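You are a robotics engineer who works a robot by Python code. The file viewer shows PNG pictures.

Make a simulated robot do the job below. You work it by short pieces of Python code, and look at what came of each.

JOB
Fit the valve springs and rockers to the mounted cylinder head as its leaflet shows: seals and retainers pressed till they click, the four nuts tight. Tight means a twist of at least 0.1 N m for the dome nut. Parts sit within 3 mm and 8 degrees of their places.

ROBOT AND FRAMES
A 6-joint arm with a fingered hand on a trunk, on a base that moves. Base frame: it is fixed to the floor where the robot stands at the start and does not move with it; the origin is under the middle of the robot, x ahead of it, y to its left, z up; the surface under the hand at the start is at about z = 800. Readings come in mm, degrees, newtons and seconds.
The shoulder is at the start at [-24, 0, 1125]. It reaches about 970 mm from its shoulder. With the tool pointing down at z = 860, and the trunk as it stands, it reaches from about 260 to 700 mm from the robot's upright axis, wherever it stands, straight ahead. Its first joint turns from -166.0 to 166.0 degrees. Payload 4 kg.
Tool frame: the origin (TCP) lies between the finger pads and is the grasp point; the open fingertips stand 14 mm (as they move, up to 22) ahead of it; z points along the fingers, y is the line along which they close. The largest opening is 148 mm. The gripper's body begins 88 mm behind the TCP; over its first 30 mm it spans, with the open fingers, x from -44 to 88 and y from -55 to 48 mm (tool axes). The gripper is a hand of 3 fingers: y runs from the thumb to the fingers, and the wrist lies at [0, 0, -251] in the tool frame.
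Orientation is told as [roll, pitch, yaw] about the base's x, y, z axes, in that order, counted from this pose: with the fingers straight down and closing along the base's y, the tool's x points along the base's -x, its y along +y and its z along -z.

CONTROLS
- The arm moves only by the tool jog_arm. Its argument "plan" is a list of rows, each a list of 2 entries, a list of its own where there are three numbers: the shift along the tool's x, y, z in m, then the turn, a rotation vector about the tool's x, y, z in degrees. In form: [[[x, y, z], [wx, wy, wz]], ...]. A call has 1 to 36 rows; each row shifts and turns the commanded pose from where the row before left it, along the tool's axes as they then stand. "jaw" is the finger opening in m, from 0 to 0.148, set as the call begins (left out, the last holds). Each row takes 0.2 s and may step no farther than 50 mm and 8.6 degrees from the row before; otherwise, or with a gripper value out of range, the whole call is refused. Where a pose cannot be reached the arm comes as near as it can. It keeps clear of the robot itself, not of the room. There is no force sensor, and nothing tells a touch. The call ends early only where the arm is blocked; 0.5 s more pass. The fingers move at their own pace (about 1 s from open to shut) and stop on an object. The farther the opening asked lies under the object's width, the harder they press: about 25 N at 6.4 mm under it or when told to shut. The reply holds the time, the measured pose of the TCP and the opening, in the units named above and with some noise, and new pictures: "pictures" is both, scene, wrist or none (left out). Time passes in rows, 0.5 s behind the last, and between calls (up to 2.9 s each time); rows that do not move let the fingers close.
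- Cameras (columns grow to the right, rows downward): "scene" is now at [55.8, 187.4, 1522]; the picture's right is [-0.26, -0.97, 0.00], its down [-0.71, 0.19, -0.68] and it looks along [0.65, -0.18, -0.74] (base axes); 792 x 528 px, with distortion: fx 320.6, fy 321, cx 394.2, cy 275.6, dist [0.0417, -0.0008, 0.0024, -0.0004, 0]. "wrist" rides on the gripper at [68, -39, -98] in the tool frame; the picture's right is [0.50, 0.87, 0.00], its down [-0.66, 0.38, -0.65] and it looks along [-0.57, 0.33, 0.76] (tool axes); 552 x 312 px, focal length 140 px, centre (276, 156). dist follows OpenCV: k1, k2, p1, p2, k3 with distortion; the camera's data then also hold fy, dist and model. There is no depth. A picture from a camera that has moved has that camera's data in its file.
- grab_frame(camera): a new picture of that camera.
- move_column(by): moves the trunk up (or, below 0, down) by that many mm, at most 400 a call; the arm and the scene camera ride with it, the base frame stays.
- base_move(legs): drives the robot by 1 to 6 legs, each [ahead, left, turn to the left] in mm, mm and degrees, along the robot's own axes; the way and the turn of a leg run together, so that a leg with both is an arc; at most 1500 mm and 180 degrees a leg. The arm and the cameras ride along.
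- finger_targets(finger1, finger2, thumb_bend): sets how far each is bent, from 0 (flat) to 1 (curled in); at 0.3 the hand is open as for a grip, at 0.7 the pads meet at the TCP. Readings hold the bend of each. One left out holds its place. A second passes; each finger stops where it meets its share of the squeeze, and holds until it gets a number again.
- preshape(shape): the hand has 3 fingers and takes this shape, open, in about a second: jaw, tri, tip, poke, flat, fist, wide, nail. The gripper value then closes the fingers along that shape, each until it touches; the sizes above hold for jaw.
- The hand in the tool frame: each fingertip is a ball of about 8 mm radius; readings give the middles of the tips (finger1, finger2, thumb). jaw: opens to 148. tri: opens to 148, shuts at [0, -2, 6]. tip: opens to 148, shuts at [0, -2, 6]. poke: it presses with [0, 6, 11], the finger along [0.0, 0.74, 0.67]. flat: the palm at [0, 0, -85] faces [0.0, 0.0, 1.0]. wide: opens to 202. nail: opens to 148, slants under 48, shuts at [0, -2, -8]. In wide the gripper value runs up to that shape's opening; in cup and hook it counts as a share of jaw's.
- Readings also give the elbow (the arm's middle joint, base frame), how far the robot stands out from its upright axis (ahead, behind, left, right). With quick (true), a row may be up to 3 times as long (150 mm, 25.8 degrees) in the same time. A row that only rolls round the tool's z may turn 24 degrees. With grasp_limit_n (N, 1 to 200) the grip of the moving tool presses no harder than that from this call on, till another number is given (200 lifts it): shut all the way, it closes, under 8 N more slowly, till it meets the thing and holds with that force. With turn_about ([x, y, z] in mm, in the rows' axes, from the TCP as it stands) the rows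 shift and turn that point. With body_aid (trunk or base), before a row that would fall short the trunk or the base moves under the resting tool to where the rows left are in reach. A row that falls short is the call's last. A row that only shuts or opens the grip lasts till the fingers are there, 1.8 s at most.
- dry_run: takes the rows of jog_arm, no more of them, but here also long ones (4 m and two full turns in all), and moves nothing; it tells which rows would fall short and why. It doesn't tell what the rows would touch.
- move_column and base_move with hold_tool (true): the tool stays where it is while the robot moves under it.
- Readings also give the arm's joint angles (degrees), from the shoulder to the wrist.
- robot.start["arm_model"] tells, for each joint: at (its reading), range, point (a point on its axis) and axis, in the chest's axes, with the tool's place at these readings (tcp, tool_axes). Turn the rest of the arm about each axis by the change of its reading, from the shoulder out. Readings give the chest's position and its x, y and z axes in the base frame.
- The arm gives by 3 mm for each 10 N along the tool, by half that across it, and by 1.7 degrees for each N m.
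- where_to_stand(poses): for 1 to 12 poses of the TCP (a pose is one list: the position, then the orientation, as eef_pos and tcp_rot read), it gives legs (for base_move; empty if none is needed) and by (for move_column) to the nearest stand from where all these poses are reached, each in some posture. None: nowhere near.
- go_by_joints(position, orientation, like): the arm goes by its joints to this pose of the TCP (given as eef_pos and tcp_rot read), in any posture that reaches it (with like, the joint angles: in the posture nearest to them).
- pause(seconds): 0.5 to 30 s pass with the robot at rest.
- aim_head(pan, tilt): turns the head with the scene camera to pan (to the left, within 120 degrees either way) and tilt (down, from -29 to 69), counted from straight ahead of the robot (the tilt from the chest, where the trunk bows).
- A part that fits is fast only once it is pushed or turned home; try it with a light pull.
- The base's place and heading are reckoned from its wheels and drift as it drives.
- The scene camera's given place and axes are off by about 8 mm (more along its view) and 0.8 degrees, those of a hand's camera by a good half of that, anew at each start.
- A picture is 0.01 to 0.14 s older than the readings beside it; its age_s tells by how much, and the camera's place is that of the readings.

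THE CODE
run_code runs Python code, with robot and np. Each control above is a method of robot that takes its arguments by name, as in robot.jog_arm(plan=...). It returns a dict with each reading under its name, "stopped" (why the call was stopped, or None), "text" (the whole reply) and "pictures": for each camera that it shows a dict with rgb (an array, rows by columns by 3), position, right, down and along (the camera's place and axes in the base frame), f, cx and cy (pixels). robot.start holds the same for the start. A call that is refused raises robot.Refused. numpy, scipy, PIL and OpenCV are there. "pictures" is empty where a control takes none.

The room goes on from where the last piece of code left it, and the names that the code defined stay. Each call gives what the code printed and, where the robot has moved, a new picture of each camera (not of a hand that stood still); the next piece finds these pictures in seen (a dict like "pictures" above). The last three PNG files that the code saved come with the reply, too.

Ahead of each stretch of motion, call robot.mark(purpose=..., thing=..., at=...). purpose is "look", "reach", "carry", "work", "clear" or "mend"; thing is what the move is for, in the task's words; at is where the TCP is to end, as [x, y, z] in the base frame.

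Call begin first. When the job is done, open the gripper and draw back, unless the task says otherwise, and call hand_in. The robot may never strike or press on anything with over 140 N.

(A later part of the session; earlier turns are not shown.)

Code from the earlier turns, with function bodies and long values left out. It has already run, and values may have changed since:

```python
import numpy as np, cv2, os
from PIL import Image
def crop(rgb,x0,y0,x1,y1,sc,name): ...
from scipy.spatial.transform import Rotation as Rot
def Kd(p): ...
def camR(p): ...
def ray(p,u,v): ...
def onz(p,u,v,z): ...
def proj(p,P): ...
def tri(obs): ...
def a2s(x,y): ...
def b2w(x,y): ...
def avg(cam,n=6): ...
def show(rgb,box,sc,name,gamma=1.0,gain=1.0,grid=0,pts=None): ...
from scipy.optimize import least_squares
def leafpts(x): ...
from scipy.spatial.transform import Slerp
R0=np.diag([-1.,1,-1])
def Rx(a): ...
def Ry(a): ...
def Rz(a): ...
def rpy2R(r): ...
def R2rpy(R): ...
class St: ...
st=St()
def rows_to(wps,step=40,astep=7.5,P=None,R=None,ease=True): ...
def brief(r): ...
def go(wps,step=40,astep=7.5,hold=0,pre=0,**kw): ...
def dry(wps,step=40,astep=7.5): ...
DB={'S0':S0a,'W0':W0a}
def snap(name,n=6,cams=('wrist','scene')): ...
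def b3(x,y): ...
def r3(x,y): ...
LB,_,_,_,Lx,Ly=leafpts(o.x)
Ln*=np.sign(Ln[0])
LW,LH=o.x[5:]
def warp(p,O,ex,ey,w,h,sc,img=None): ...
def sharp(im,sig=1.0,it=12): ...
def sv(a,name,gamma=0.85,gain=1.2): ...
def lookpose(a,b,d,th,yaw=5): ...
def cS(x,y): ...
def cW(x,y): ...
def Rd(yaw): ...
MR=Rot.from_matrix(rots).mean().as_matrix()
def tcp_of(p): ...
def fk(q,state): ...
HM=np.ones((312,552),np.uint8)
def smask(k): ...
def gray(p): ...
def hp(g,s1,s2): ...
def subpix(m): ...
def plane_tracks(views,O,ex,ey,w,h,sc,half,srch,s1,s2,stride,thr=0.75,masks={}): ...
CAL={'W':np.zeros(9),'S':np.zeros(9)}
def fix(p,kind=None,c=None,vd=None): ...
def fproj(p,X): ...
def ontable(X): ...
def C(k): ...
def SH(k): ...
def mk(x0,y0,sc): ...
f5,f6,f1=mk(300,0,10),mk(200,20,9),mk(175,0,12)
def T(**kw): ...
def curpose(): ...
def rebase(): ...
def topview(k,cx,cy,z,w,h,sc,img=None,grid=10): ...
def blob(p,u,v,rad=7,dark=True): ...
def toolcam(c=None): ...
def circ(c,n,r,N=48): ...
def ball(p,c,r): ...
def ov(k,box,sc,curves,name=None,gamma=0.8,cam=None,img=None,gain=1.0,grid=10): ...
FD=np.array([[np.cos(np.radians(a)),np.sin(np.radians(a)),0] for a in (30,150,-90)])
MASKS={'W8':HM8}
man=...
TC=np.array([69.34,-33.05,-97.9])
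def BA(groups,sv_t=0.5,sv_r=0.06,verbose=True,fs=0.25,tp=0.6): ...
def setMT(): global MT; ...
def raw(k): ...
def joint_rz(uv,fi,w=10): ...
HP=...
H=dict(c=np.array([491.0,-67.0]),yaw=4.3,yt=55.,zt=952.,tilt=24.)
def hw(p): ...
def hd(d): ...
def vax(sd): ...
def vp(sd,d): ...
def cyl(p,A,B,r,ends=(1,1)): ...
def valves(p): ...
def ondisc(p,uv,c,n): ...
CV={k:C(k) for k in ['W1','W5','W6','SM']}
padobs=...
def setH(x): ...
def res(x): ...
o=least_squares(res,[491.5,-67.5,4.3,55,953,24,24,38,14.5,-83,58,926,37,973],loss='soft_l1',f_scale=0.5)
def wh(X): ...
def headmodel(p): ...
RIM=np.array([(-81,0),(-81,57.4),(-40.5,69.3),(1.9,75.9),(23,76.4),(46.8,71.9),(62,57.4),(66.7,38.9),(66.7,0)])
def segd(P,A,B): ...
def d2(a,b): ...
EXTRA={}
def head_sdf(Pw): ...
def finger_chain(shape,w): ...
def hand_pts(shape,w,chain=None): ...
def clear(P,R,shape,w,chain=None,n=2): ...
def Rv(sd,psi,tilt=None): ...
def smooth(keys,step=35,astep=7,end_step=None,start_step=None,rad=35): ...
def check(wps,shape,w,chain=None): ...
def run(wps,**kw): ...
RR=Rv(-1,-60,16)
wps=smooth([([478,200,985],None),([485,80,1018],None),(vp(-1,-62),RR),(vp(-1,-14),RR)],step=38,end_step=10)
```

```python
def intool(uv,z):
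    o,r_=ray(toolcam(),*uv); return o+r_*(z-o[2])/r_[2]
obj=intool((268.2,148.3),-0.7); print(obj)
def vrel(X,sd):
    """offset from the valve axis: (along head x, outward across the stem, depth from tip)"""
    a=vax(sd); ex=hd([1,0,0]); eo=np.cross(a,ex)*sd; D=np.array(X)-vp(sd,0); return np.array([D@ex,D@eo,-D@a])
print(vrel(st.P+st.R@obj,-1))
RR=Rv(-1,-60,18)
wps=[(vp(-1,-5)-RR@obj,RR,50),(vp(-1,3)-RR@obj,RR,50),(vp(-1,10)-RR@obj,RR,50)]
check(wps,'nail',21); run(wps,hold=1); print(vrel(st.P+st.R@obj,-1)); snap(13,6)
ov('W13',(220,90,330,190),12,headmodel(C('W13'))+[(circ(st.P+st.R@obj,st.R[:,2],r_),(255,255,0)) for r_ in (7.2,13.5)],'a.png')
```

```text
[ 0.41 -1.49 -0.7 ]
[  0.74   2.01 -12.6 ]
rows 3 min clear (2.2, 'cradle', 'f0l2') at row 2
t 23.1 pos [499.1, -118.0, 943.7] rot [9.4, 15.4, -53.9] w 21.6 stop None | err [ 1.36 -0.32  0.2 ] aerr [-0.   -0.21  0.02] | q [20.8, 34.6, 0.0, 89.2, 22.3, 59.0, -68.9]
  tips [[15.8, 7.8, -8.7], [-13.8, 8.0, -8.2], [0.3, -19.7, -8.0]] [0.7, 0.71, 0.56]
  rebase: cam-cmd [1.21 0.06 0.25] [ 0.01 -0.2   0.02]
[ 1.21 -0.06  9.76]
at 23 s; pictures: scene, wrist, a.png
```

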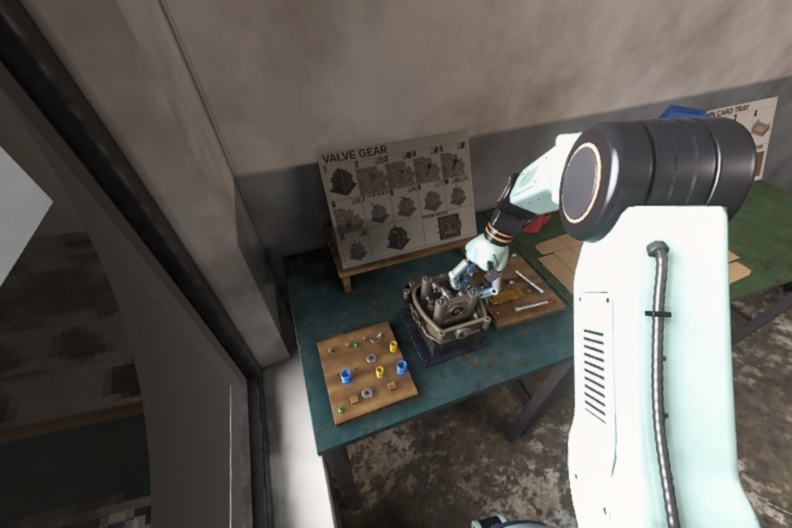

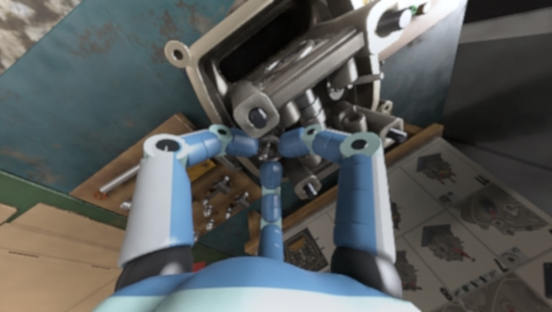

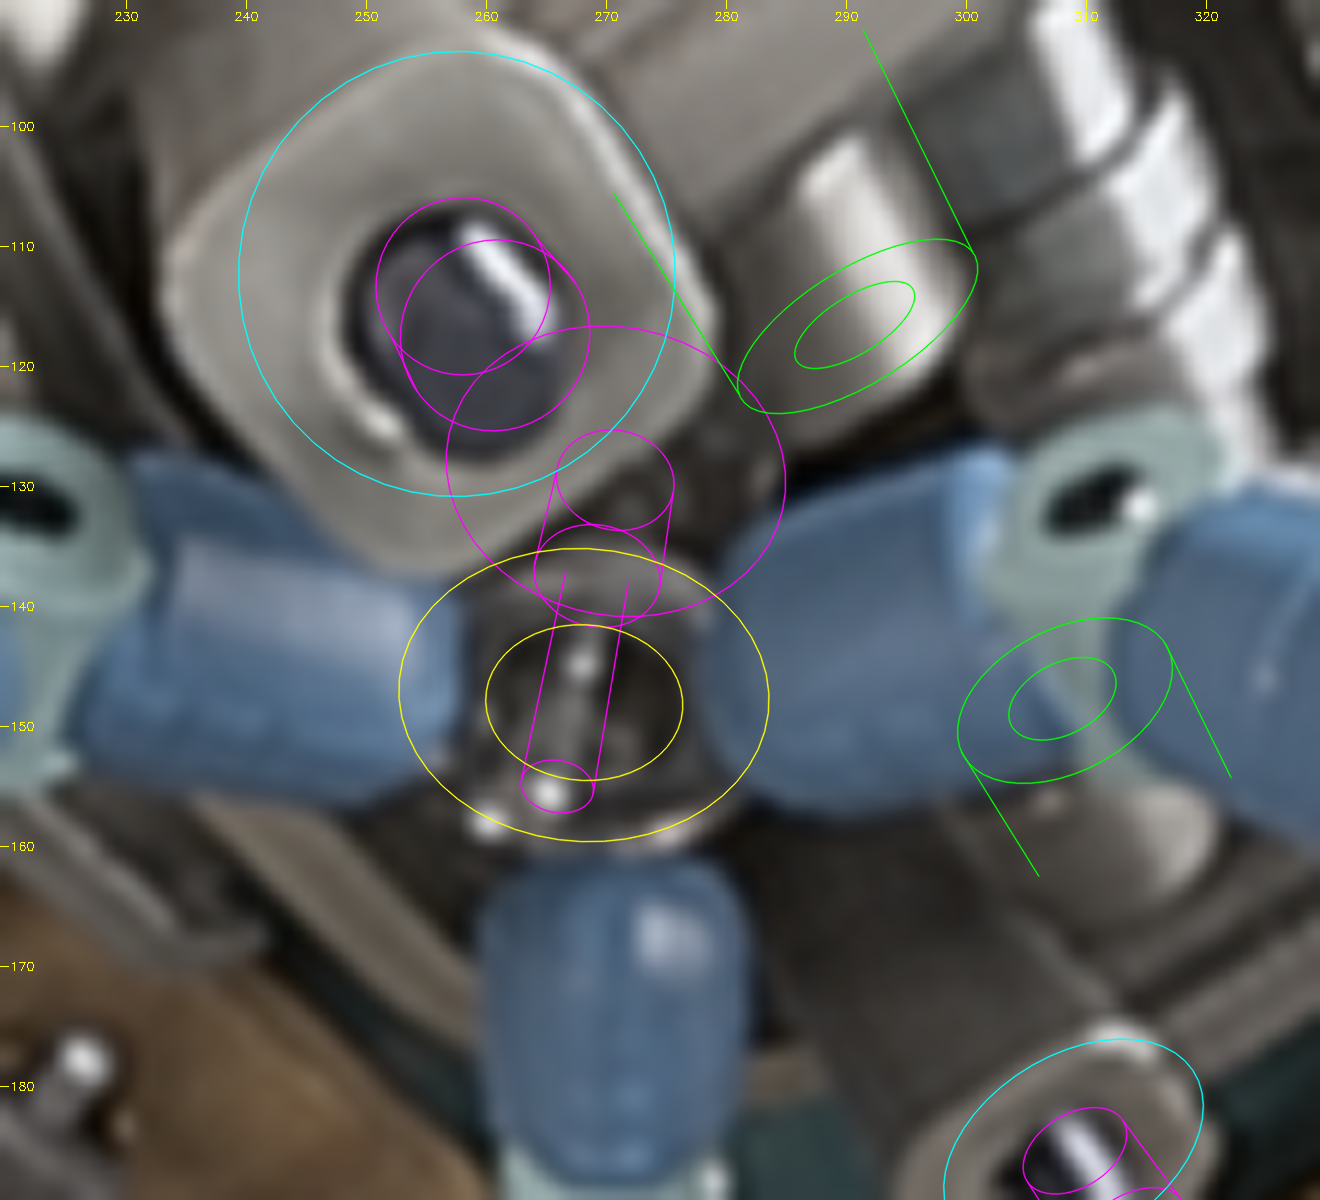

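```python
def vq(sd,d,x=0,o=0):
    a=vax(sd); ex=hd([1,0,0]); eo=np.cross(a,ex)*sd; return vp(sd,d)+x*ex+o*eo
print(vrel(vq(-1,5,1,2),-1), wh(vq(-1,5,0,2))-wh(vq(-1,5)))
wps=[(vq(-1,d,-0.7)-RR@obj,RR,50) for d in (15,20,23.5,26.5)]
check(wps,'nail',21); run(wps,hold=1); print(vrel(st.P+st.R@obj,-1)); snap(14,6)
ov('W14',(220,100,330,200),12,headmodel(C('W14'))+[(circ(st.P+st.R@obj,st.R[:,2],r_),(255,255,0)) for r_ in (7.2,13.5)],'a.png')
```

```text
[1. 2. 5.] [ 0.   -1.83 -0.8 ]
rows 4 min clear (0.4, 'cradle', 'f0l2') at row 3
t 24.4 pos [496.0, -110.8, 927.6] rot [9.4, 15.4, -53.9] w 21.7 stop None | err [-0.49  0.34 -0.79] aerr [-0.   -0.21  0.02] | q [20.1, 35.3, 0.0, 91.0, 23.0, 56.4, -69.3]
  tips [[15.8, 7.8, -8.7], [-14.6, 7.1, -7.8], [-0.5, -19.6, -8.9]] [0.71, 0.71, 0.56]
  rebase: cam-cmd [-1.56  2.74  0.28] [ 0.12 -0.13  0.13]
[-2.03 -2.73 27.39]
at 24 s; pictures: scene, wrist, a.png
```

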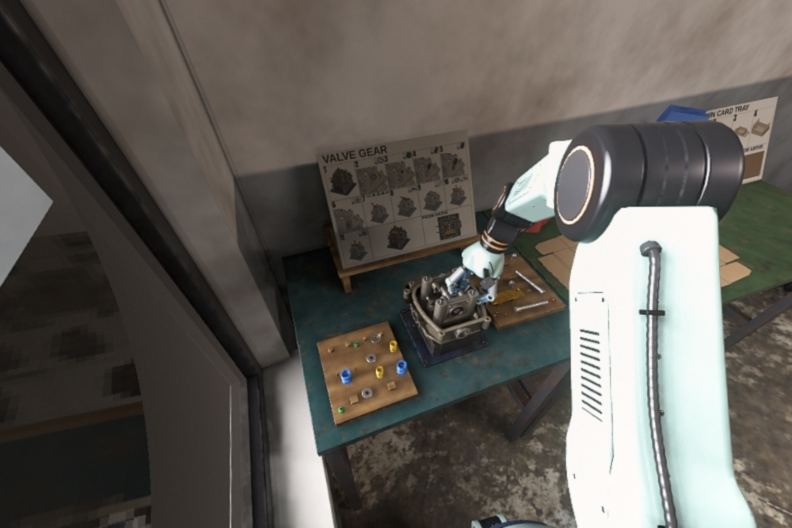

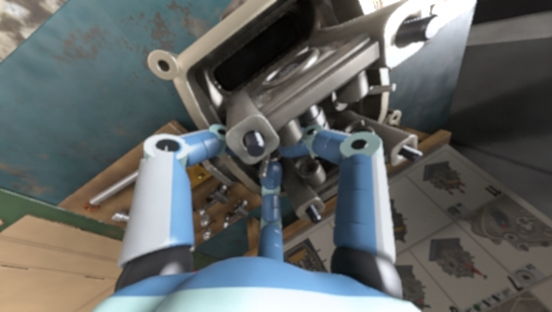

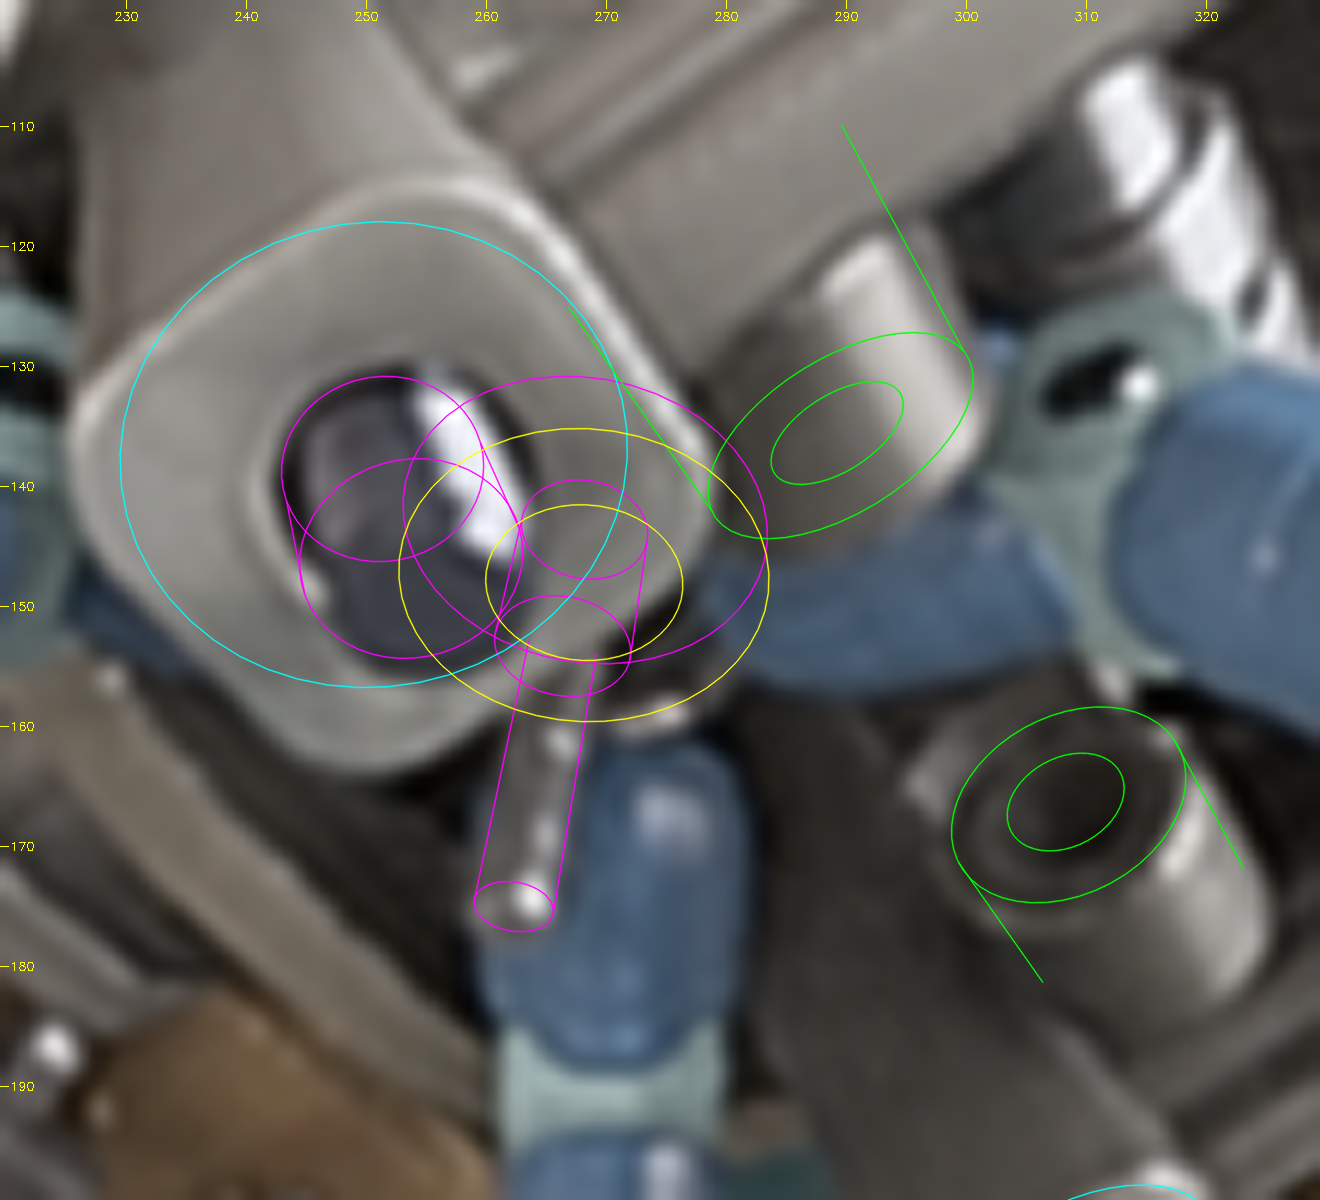

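```python
robot.mark(purpose='clear',thing='spring seat',at=[float(x) for x in vp(-1,-32)])
wps=[(st.P,st.R,50)]*3+[(vq(-1,d,-1.2,-1)-RR@obj,RR,50) for d in (21,11,-2,-17,-32)]
run(wps,jaw=0.030,hold=1); snap(15,8)
ov('W15',(230,70,330,160),14,[circ(vp(-1,H['dp']-2.5),vax(-1),13.5)],'a.png',gamma=0.6)
ov('S15',(440,265,500,320),16,[circ(vp(-1,H['dp']-2.5),vax(-1),13.5)],'b.png',gamma=0.6)
```

```text
t 27.1 pos [497.1, -136.2, 981.8] rot [9.4, 15.4, -53.9] w 29.7 stop None | err [-0.77 -2.53 -0.57] aerr [-0.   -0.21  0.02] | q [22.8, 32.1, 0.0, 86.4, 21.1, 64.4, -68.5]
  tips [[19.9, 11.3, -8.0], [-19.5, 11.1, -7.8], [0.5, -22.0, -9.1]] [0.66, 0.67, 0.55]
  rebase: cam-cmd [-0.84 -1.37  1.66] [ 0.01 -0.18  0.02]
at 27 s; pictures: scene, wrist, a.png, b.png
```

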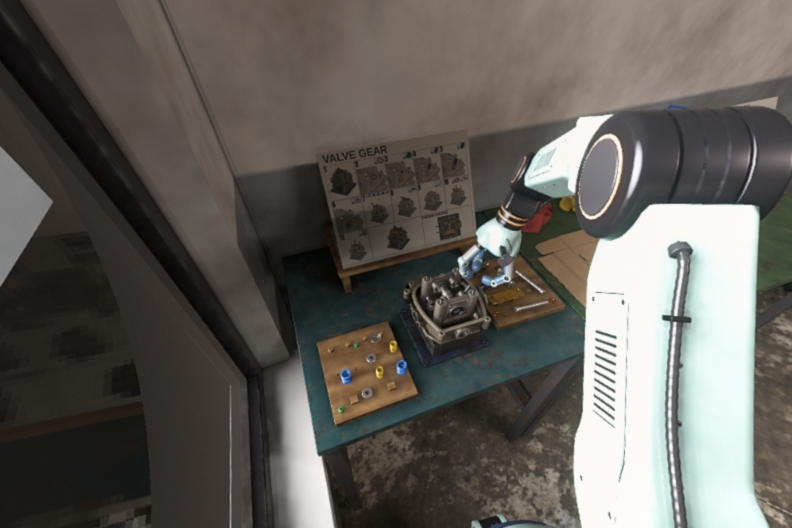

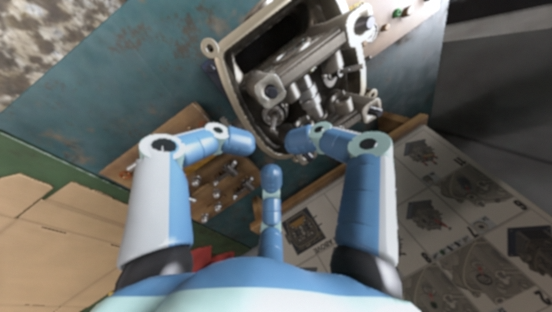

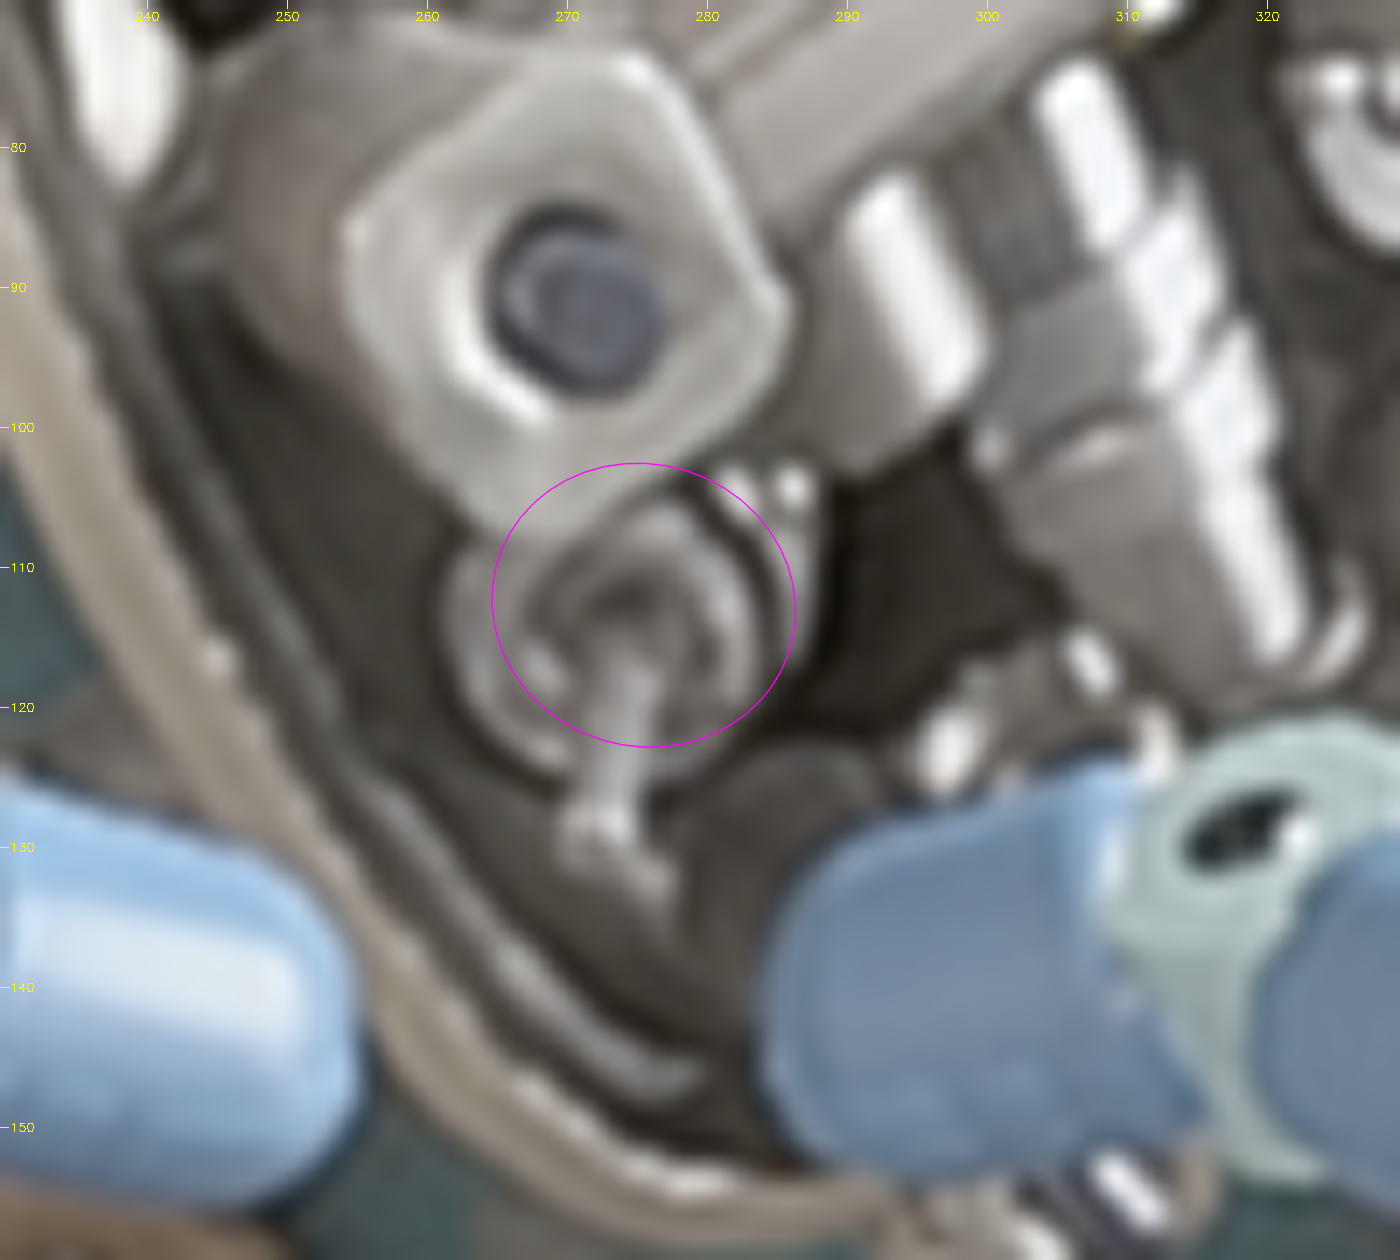

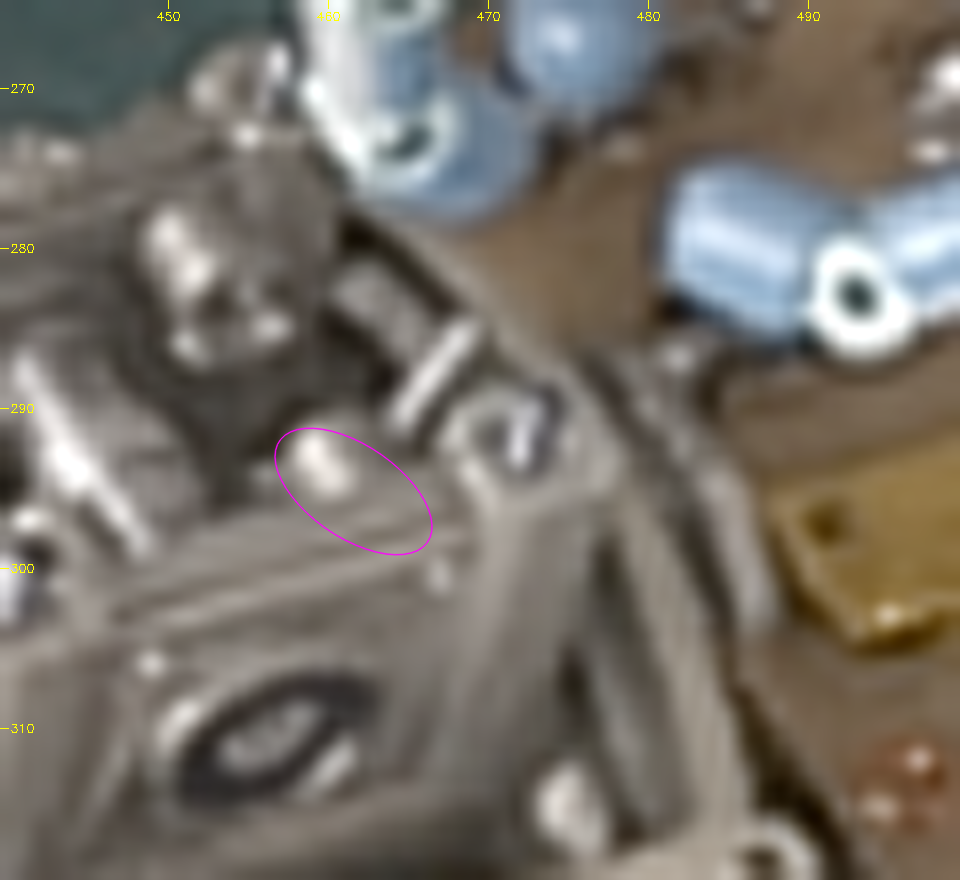

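```python
q,_=avg('wrist',16); DB['W15']['f32']=q['f32']; DB['W15'].pop('sh',None)
a=ov('W15',(252,92,297,137),16,headmodel(C('W15')),None,gamma=0.7,gain=1.5)
b=ov('W15',(252,92,297,137),16,[],None,gamma=0.7,gain=1.5)
c=ov('W12',(252,97,297,142),16,[],None,gamma=0.7,gain=1.5)
d=ov('W5',(380,38,425,83),16,[],None,gamma=1.5,gain=1.0)
Image.fromarray(np.vstack([np.hstack([a,b]),np.hstack([c,d])])).save('a.png')
for d_ in (25,28,31,33,35):
    print(d_,vrel(vp(-1,d_)+ondisc(C('W15'),(272.3,115.2),vp(-1,d_),vax(-1)),-1))
```

```text
25 [-3.67  1.17 25.  ]
28 [-2.47  2.26 28.  ]
31 [-1.27  3.35 31.  ]
33 [-0.46  4.07 33.  ]
35 [ 0.34  4.8  35.  ]
at 27 s; pictures: a.png
```

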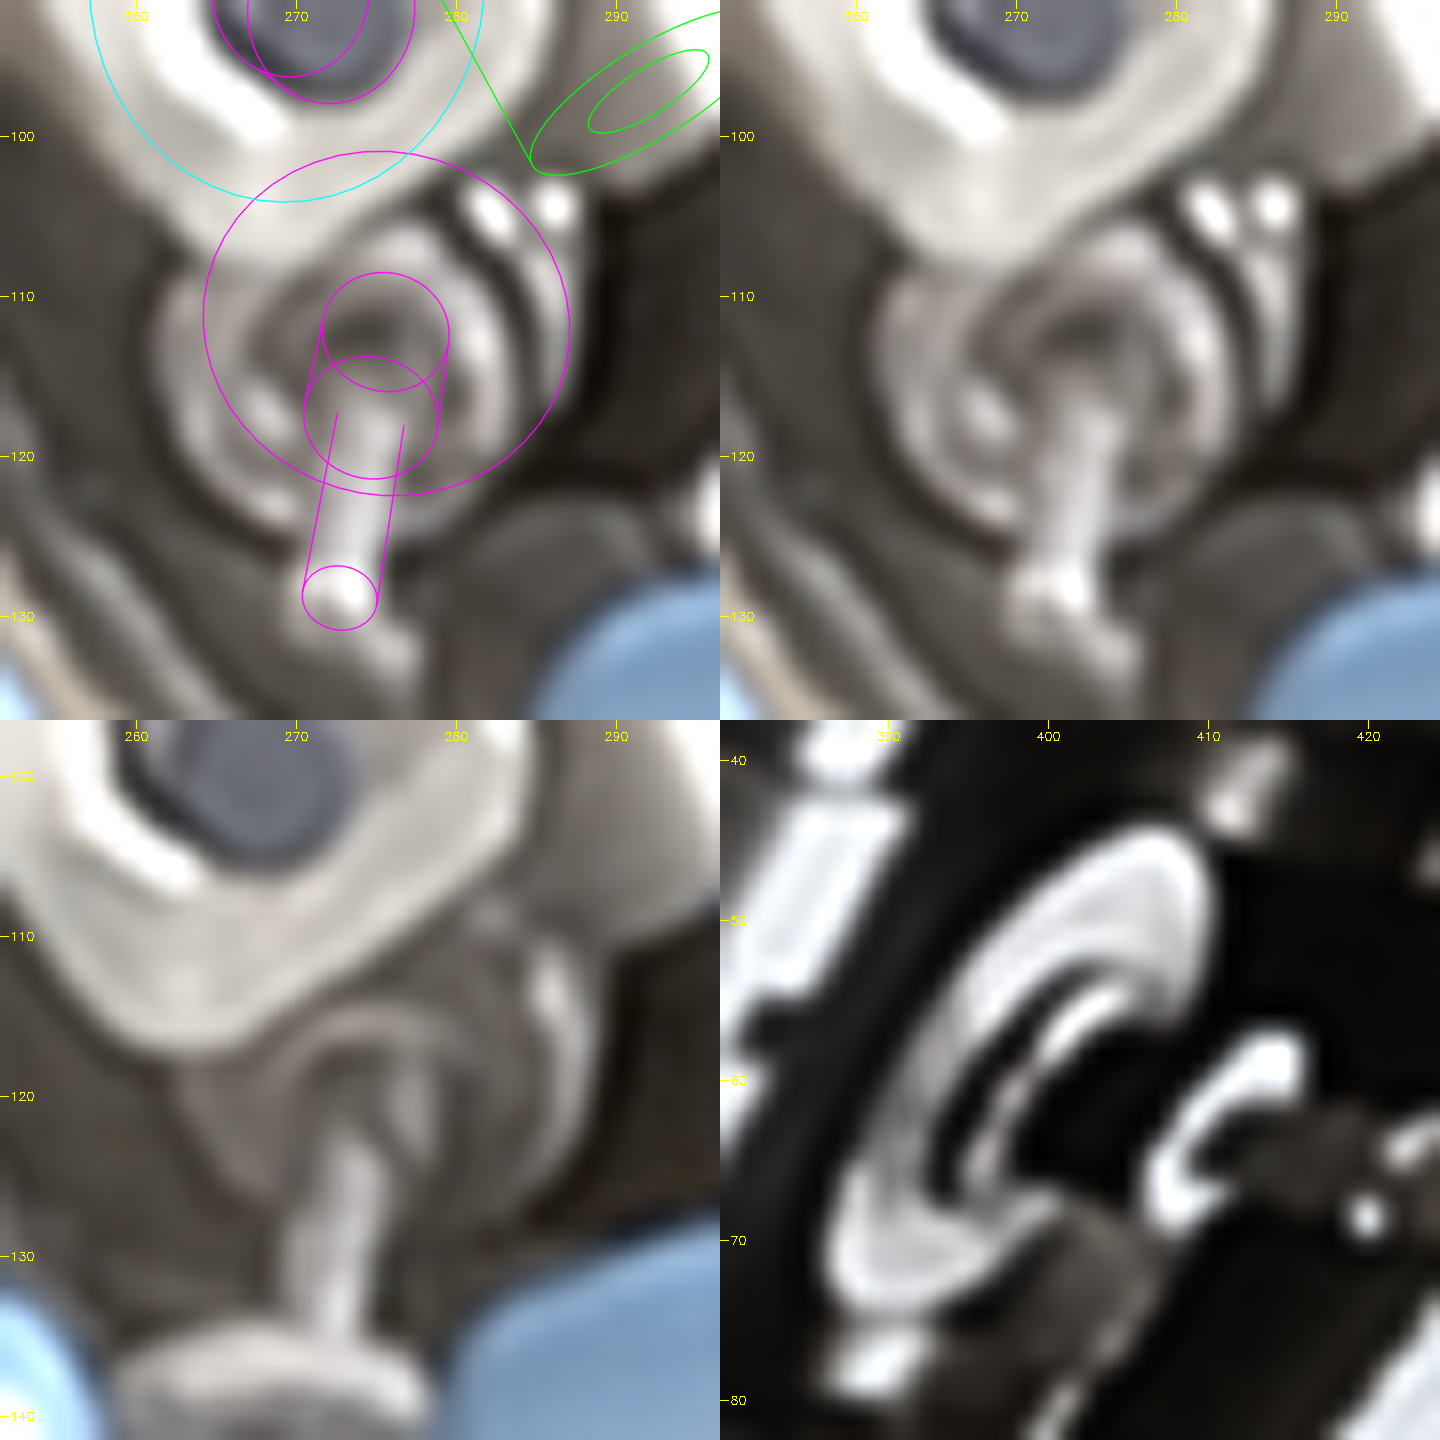

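```python
wps=smooth([([498,-138,1008],None),([497,-95,1014],Rd(-112))],step=30,astep=8)
if check(wps,'nail',30)>8:
    robot.mark(purpose='reach',thing='valve stem seal',at=[489.7,166.7,836])
    run(wps,hold=1); snap(16,14)
    u,v=fproj(C('W16'),vp(-1,30))[0]
    a=ov('W16',(u-25,v-25,u+25,v+25),16,headmodel(C('W16')),None,gamma=0.7,gain=1.3)
    b=ov('W16',(u-25,v-25,u+25,v+25),16,[],None,gamma=0.7,gain=1.3)
    Image.fromarray(np.hstack([a,b])).save('a.png')
    ov('W16',(170,0,380,130),8,headmodel(C('W16')),'b.png')
```

```text
rows 8 min clear (31.0, 'tower', 'f2l2') at row 0
t 29.2 pos [498.9, -98.2, 1011.2] rot [-0.1, -0.1, -112.1] w 29.7 stop None | err [ 1.9 -3.2 -2.8] aerr [-0.06  0.13 -0.1 ] | q [11.0, 23.6, 0.0, 93.4, 1.6, 55.6, 10.2]
  tips [[19.9, 11.3, -8.0], [-19.5, 11.1, -7.8], [0.5, -22.0, -9.1]] [0.66, 0.67, 0.55]
  rebase: cam-cmd [ 1.5 -1.3 -1.8] [-0.07  0.21 -0.02]
at 29 s; pictures: scene, wrist, a.png, b.png
```

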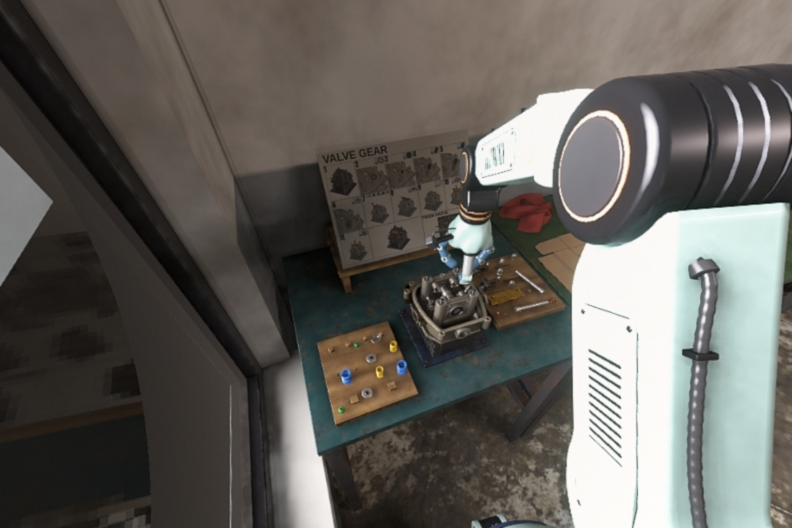

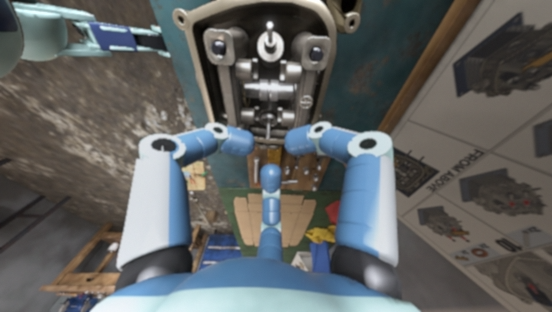

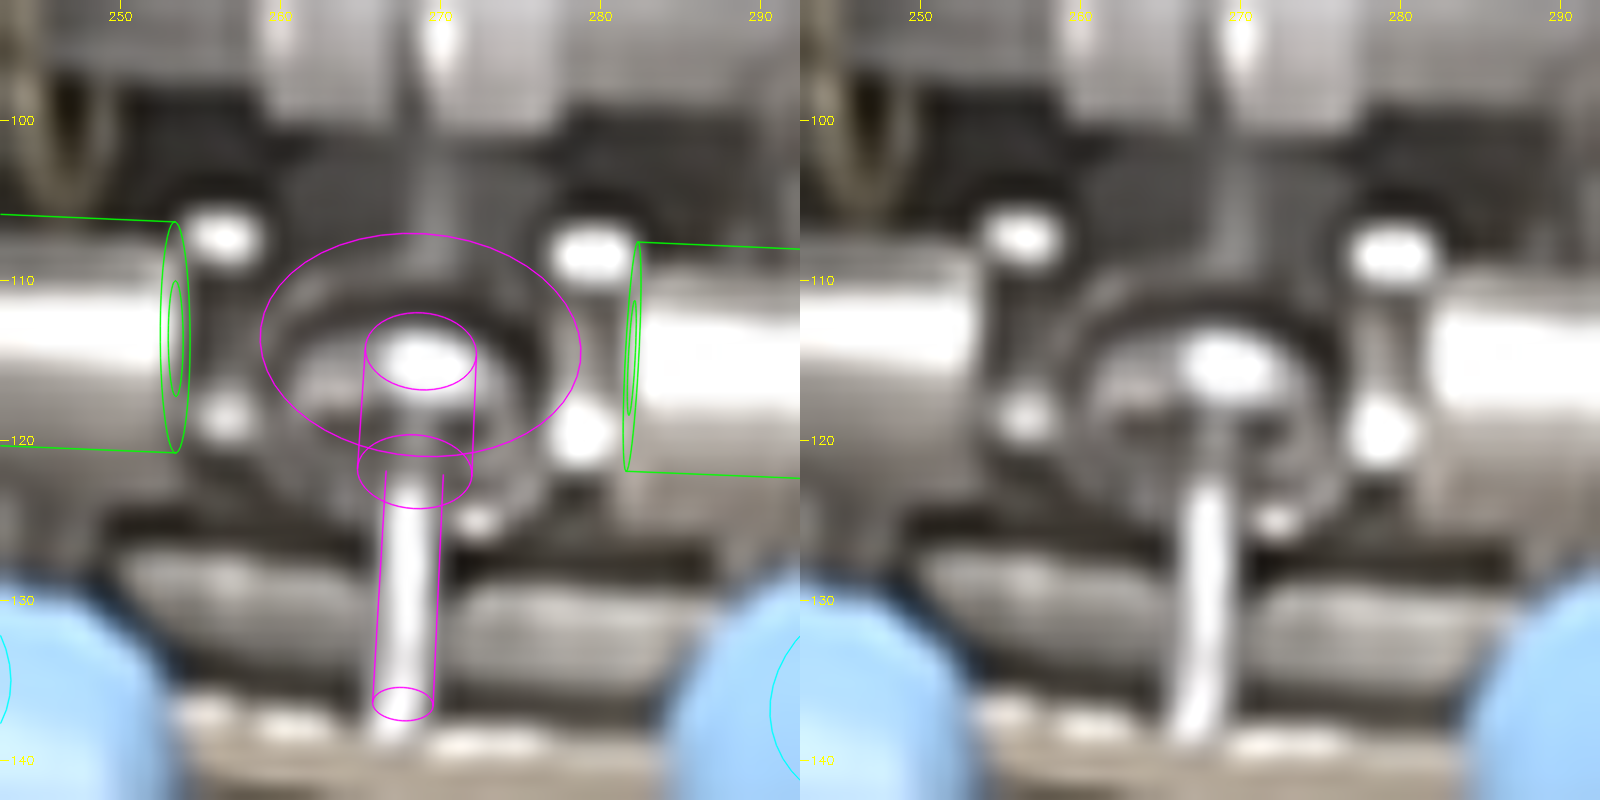

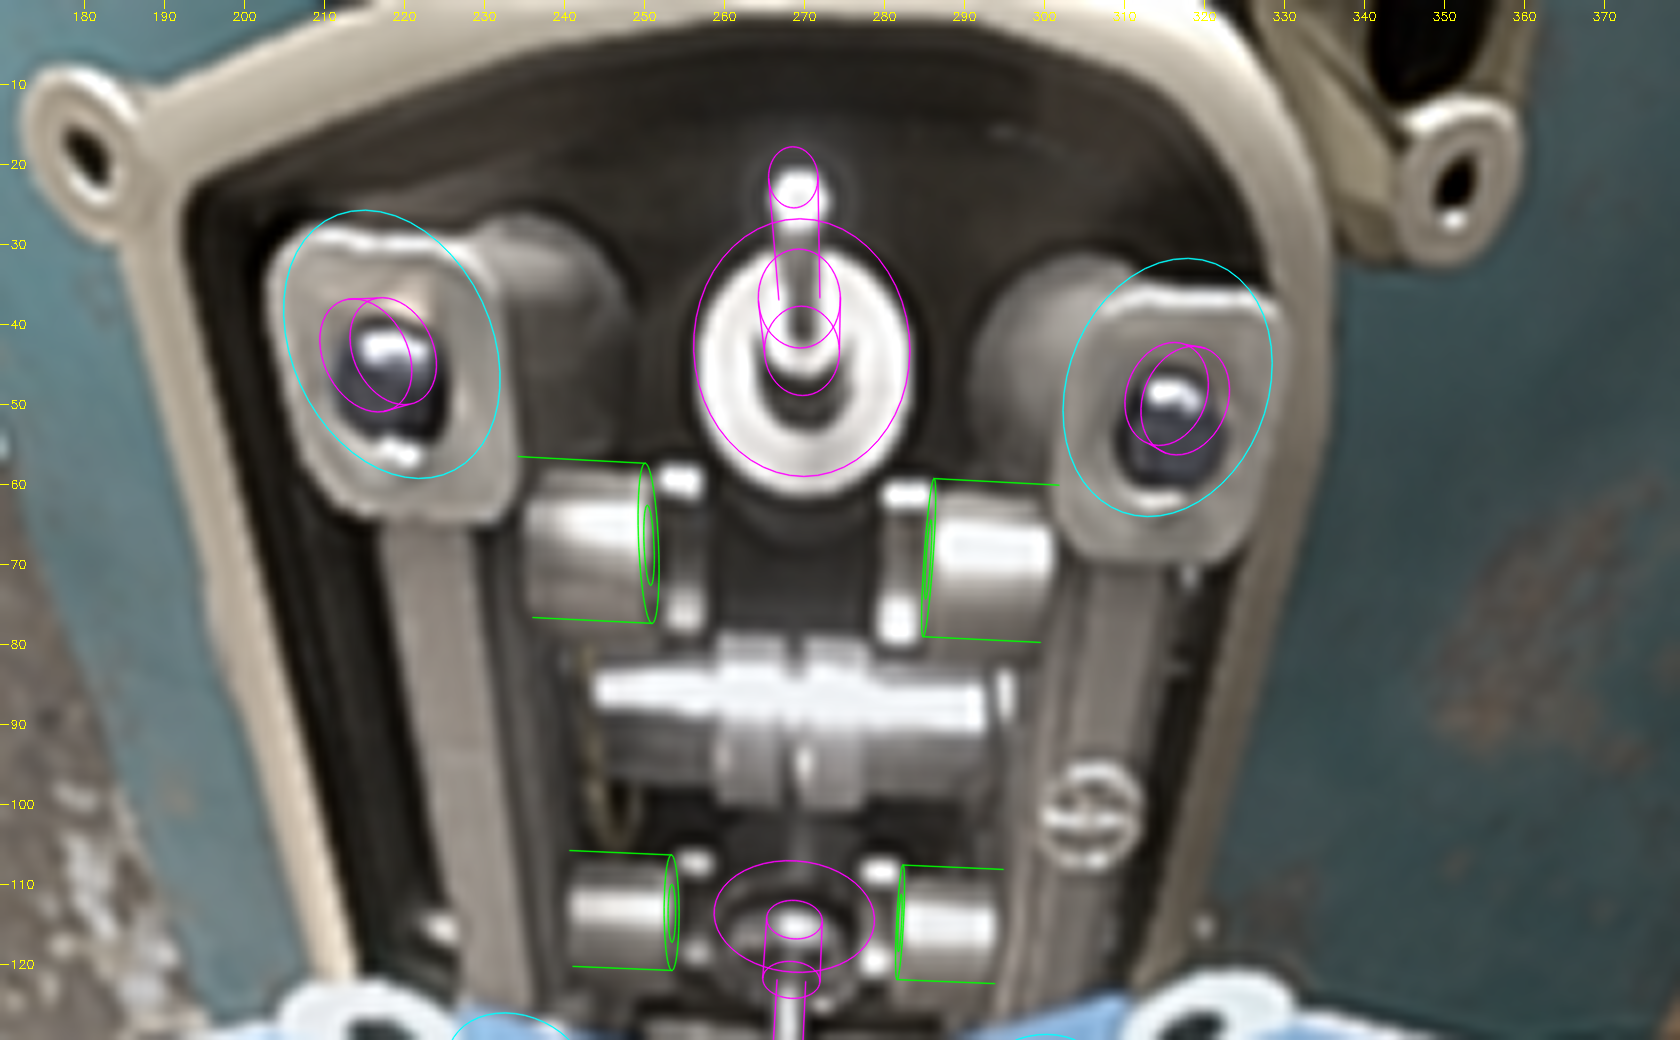

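```python
HMC=np.ones((312,552),np.uint8)
cv2.fillPoly(HMC,[np.array([(128,135),(200,117),(260,125),(283,125),(325,117),(402,130),(405,270),(430,312),(80,312),(108,275)],np.int32)],0)
cv2.fillPoly(HMC,[np.array([(195,172),(253,162),(253,250),(197,250)],np.int32),np.array([(290,162),(335,172),(325,248),(290,250)],np.int32)],1)
for i in range(9,17): MASKS['W%d'%i]=HMC
def boxmask(p,boxes,m):
    m=m.copy()
    for B in boxes:
        Xc=(B-p['position'])@camR(p)
        # dense samples, clipped to the front of the camera
        w=np.random.RandomState(0).dirichlet(np.ones(len(B))*0.15,1500); S_=np.vstack([B,w@B]); z=(S_-p['position'])@p['along']; S_=S_[z>15]
        if len(S_)<3: continue
        q=np.clip(fproj(p,S_),-3000,3000).astype(np.int32); cv2.fillConvexPoly(m,cv2.convexHull(q),0)
    return m
def hbox(x0,x1,y0,y1,z0,z1): return hw([[x,y,z] for x in (x0,x1) for y in (y0,y1) for z in (z0,z1)])
OCC=[hbox(-95,95,-95,95,800,812),hbox(-93,85,-108,92,812,930),hbox(-50,50,-53,53,930,983),hbox(-25,25,90,120,870,900),
     hbox(-160,62,130,335,800,826),hbox(-110,-20,135,290,826,856),hbox(-65,170,-340,-120,800,835),hbox(190,380,-230,240,800,900)]
ims=[]
def alltracks(keys):
    V={k:C(k) for k in keys}
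    mk_={k:boxmask(V[k],OCC,MASKS.get(k,HM if k[0]=='W' else np.ones((528,792),np.uint8))) for k in keys}
    tT,_,_=plane_tracks(V,np.array([800,320,801.]),np.array([0,-1.,0]),np.array([-1.,0,0]),760,540,1.0,16,6,2,9,10,thr=0.72,masks=mk_)
    tT=[t for t in tT if t[0][0]>300+(280-t[0][1])*0.09 and -420<t[0][1]<275 and t[0][0]<760]
    mk2={k:boxmask(V[k],OCC[1:3],MASKS.get(k,HM if k[0]=='W' else np.ones((528,792),np.uint8))) for k in keys}
    tL,_,_=plane_tracks(V,LB+Ly*LH-4.6*Ln,Lx,-Ly,LW,LH,1.5,18,7,1.5,8,18,masks=mk2)
    return tT,tL,mk_
KEYS=['W%d'%i for i in range(17) if i not in (9,10)]+['SM']
tT,tL,mk_=alltracks(KEYS)
print({k:(sum(k in t for _,t in tL),sum(k in t for _,t in tT)) for k in KEYS})
# holes of the head's ears: dark blobs
EARS={'earNL':hw([-84.8,57.4,927]),'earNR':hw([-84.8,-57.4,927]),'earFL':hw([56.8,83.9,926])}
tiles=[];EO={}
for nm,X in EARS.items():
    EO[nm]={}
    for k in KEYS:
        p=C(k)
        if (X-p['position'])@p['along']<30: continue
        u,v=fproj(p,X)[0]; m=MASKS.get(k,HM if k[0]=='W' else np.ones((528,792)))
        if not(8<u<m.shape[1]-8 and 8<v<m.shape[0]-8) or not m[int(v),int(u)]: continue
        g=cv2.GaussianBlur(gray(p),(0,0),0.8); 
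        t=np.zeros((160,160,3),np.uint8); a=cv2.getRectSubPix(SH(k),(20,20),(float(u),float(v))); t=np.ascontiguousarray(np.clip(cv2.resize(a,(160,160),interpolation=cv2.INTER_CUBIC),0,255).astype(np.uint8))
        cv2.drawMarker(t,(80,80),(255,0,255),cv2.MARKER_CROSS,7,1); cv2.putText(t,nm+' '+k,(2,12),0,0.45,(255,255,0),1); tiles.append(t)
while len(tiles)%8: tiles.append(np.zeros((160,160,3),np.uint8))
Image.fromarray(np.vstack([np.hstack(tiles[i:i+8]) for i in range(0,len(tiles),8)])).save('a.png')
```

```text
{'W0': (79, 116), 'W1': (156, 130), 'W2': (180, 0), 'W3': (118, 0), 'W4': (138, 0), 'W5': (34, 0), 'W6': (24, 39), 'W7': (18, 145), 'W8': (0, 53), 'W11': (11, 26), 'W12': (54, 121), 'W13': (48, 67), 'W14': (41, 45), 'W15': (65, 138), 'W16': (39, 3), 'SM': (249, 303)}
at 29 s; pictures: a.png
```

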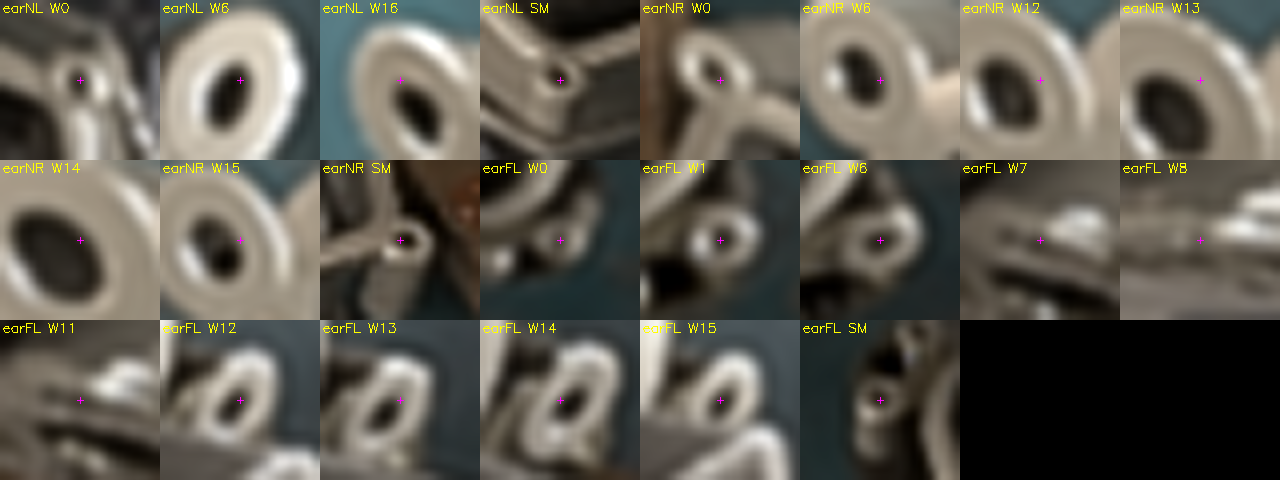

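```python
tp={'earNL':dict(W0=(78,82),W6=(67,97),W16=(96,113),SM=(78,80)),
'earNR':dict(W0=(73,71),W6=(57,76),W12=(43,94),W13=(50,116),W14=(53,99),W15=(53,88),SM=(83,80)),
'earFL':dict(W1=(80,82),W6=(80,81),W12=(74,84),W13=(65,91),W14=(88,81),W15=(79,83),SM=(77,79))}
HO={nm:{k:fproj(C(k),EARS[nm])[0]+(np.array(v)-79.5)/8 for k,v in d.items()} for nm,d in tp.items()}
m16=mk(170,0,8)
HO['mid']={k:np.array(v) for k,v in dict(HP['mid'],W16=m16(1090,815)).items()}
HO['vL']={k:np.array(v) for k,v in dict(HP['vL'],W16=m16(798,200)).items()}
HO['vR']={k:np.array(v) for k,v in dict(HP['vR'],W16=(267.2,137.6),W15=(272.3,128.9),W14=(262.6,175.6)).items()}
HO['padL']={'W16':np.array(m16(805,371)),'W5':np.array(f5(986,596))}
MH=[(T(**m)[0],m) for m in HO.values()]
MAN=[(T(**m)[0],{k:np.array(v) for k,v in m.items()}) for m in man]
V={k:C(k) for k in ['W0','W12','W13','W14','W15','W16','SM']}
tab=np.array([[x,y,z] for x,y in ((265,300),(400,-1300),(1000,-1300),(900,350)) for z in (720,802)],float)
mf={k:boxmask(V[k],[tab]+OCC,MASKS.get(k,HM if k[0]=='W' else np.ones((528,792),np.uint8))) for k in V}
tF,_,_=plane_tracks(V,np.array([900,250,0.]),np.array([0,-1.,0]),np.array([-1.,0,0]),1500,1100,0.25,70,40,6,40,50,thr=0.7,masks=mf) if False else ([],0,0)
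for it in range(2):
    G=[('plane',tL,Ln),('level',tT,[0,0,1]),('free',MAN+MH*4,None)]
    CAL['W'],CAL['S'],VD,X=BA(G,tp=2.0,verbose=it==1,fs=0.3)
    if it==0: tT,tL,mk_=alltracks(KEYS)
print(dict(zip(HO,X[-len(MH):])))
print('MT if TC holds',TC-MR@CAL['W'][:3])
```

```text
W [ 5.49  1.07  0.26  0.12 -0.38  0.58 -0.04 -0.52 -0.64] 
 +- [0.33 0.34 0.39 0.04 0.03 0.03 0.05 0.05 0.08]
S [  2.1   -6.79 -11.11   0.34   0.24   0.61  -0.19  -0.29  -0.08] 
 +- [1.   0.99 2.13 0.09 0.09 0.07 0.23 0.38 0.37]
SM 593 med 0.09 vd [-0.   -0.01  0.04  0.   -0.   -0.  ]
W0 209 med 0.09 vd [-0.58 -0.39  0.43  0.01  0.06  0.02]
W1 311 med 0.14 vd [ 0.56 -0.14  0.3   0.1   0.19  0.07]
W11 40 med 0.11 vd [ 0.19  0.54  0.22  0.   -0.06 -0.04]
W12 189 med 0.1 vd [ 0.54  0.6   0.02 -0.01  0.    0.03]
W13 130 med 0.12 vd [-0.63  0.93  0.89  0.01  0.03  0.04]
W14 104 med 0.12 vd [-0.16 -0.59 -0.65 -0.13 -0.04 -0.08]
W15 221 med 0.11 vd [ 0.3  -0.12 -0.98 -0.01 -0.07  0.01]
W16 65 med 0.09 vd [ 0.05 -0.05 -0.35  0.09 -0.05  0.12]
W2 179 med 0.08 vd [-0.12 -0.5   0.37  0.01  0.05 -0.05]
W3 118 med 0.11 vd [-0.25 -0.29 -0.49  0.09  0.02  0.02]
W4 136 med 0.08 vd [-0.25  0.29  0.41 -0.07 -0.12 -0.02]
W5 50 med 0.12 vd [ 0.21 -0.19 -0.33 -0.09  0.03 -0.06]
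W6 95 med 0.15 vd [-0.29  0.13 -0.21 -0.03 -0.08 -0.05]
W7 176 med 0.09 vd [ 0.59 -0.56 -0.12 -0.04  0.01  0.02]
W8 56 med 0.15 vd [ 0.02  0.1   0.22 -0.03 -0.03  0.01]
W9 3 med 0.09 vd [-0.16  0.24  0.23  0.01 -0.    0.  ]
plane [ 780.23  -43.15 1034.45] [-0.07  0.11  0.69]
level [491.41 -47.39 801.  ] [-0.38  0.    0.  ]
free [482.69 -14.24 919.56] [0. 0. 0.]
{'earNL': array([403.27, -19.19, 926.68]), 'earNR': array([ 411.19, -135.29,  925.99]), 'earFL': array([541.31,  20.18, 925.68]), 'mid': array([528.64, -63.84, 972.47]), 'vL': array([487.4 , -13.35, 953.04]), 'vR': array([ 495.57, -123.63,  952.73]), 'padL': array([488.24, -28.75, 918.29])}
MT if TC holds [ 67.45 -38.3  -97.39]
at 29 s; pictures: none, as the robot has not moved
```

```python
setMT(); st.P,st.R=tcp_of(DB['W16'])
CV={k:C(k) for k in KEYS}
padobs2=padobs+[('W16',1,[m16(*a) for a in [(805,250),(697,370),(805,494),(911,375),(730,282),(730,462),(880,285),(880,462)]])]
HO['guideL']={k:np.array(v) for k,v in dict(HP['guideL'],W16=m16(801,326)).items()}
def res(x):
    setH(x); o=[]
    for nm,X in (('vL',vp(1,0)),('vR',vp(-1,0)),('guideL',vp(1,H['dg']))):
        for k,uv in HO[nm].items(): o+=list(fproj(CV[k],X)[0]-uv)
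    for nm,X in (('earNL',hw([x[9],x[10],x[11]])),('earNR',hw([x[9],-x[10],x[11]])),('mid',hw([x[12],0,x[13]]))):
        for k,uv in HO[nm].items(): o+=list(1*(fproj(CV[k],X)[0]-uv))
    for k,sd,L in padobs2:
        o+=[np.linalg.norm(ondisc(CV[k],uv,vp(sd,H['dp']),vax(sd)))-H['rp'] for uv in L]
    return np.array(o)
o=least_squares(res,[491.5,-67.5,4.3,55,953,24,24,38,14.5,-83,58,926,37,973],loss='soft_l1',f_scale=0.5); setH(o.x); print(o.x,np.abs(o.fun).mean()); print(np.sqrt(np.diag(np.linalg.inv(o.jac.T@o.jac)))*0.4)
def zoom(k,X,h,sc,curves=(),**kw):
    u,v=fproj(kw.get('cam') or C(k),X)[0]; u=int(np.clip(u,h,DB[k]['f32'].shape[1]-h)); v=int(np.clip(v,h,DB[k]['f32'].shape[0]-h))
    return ov(k,(u-h,v-h,u+h,v+h),sc,list(curves),None,**kw)
X,e=T(W15=(272.3,115.2),W16=(267.7,119.6)); print(vrel(X,-1),e)
ring=[(circ(X,vax(-1),r_),(255,255,0)) for r_ in (13.5,7.6)]
Image.fromarray(np.hstack([zoom(k,vp(-1,28),22,17,headmodel(C(k))+ring,gamma=0.7,gain=1.3) for k in ('W15','W16')])).save('a.png')
ov('W16',(190,0,350,130),9,headmodel(C('W16')),'b.png')
```

```text
[491.77 -68.68   4.82  55.27 952.62  24.8   23.57  36.88  14.3  -85.62  59.15 926.99  38.24 970.57] 0.5481737034896166
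[0.11 0.12 0.13 0.16 0.32 0.43 0.44 0.32 0.11 0.25 0.31 0.72 0.65 1.08]
[-1.24  3.76 33.03] [ 0.   -0.23  0.22  0.18]
at 29 s; pictures: a.png, b.png
```

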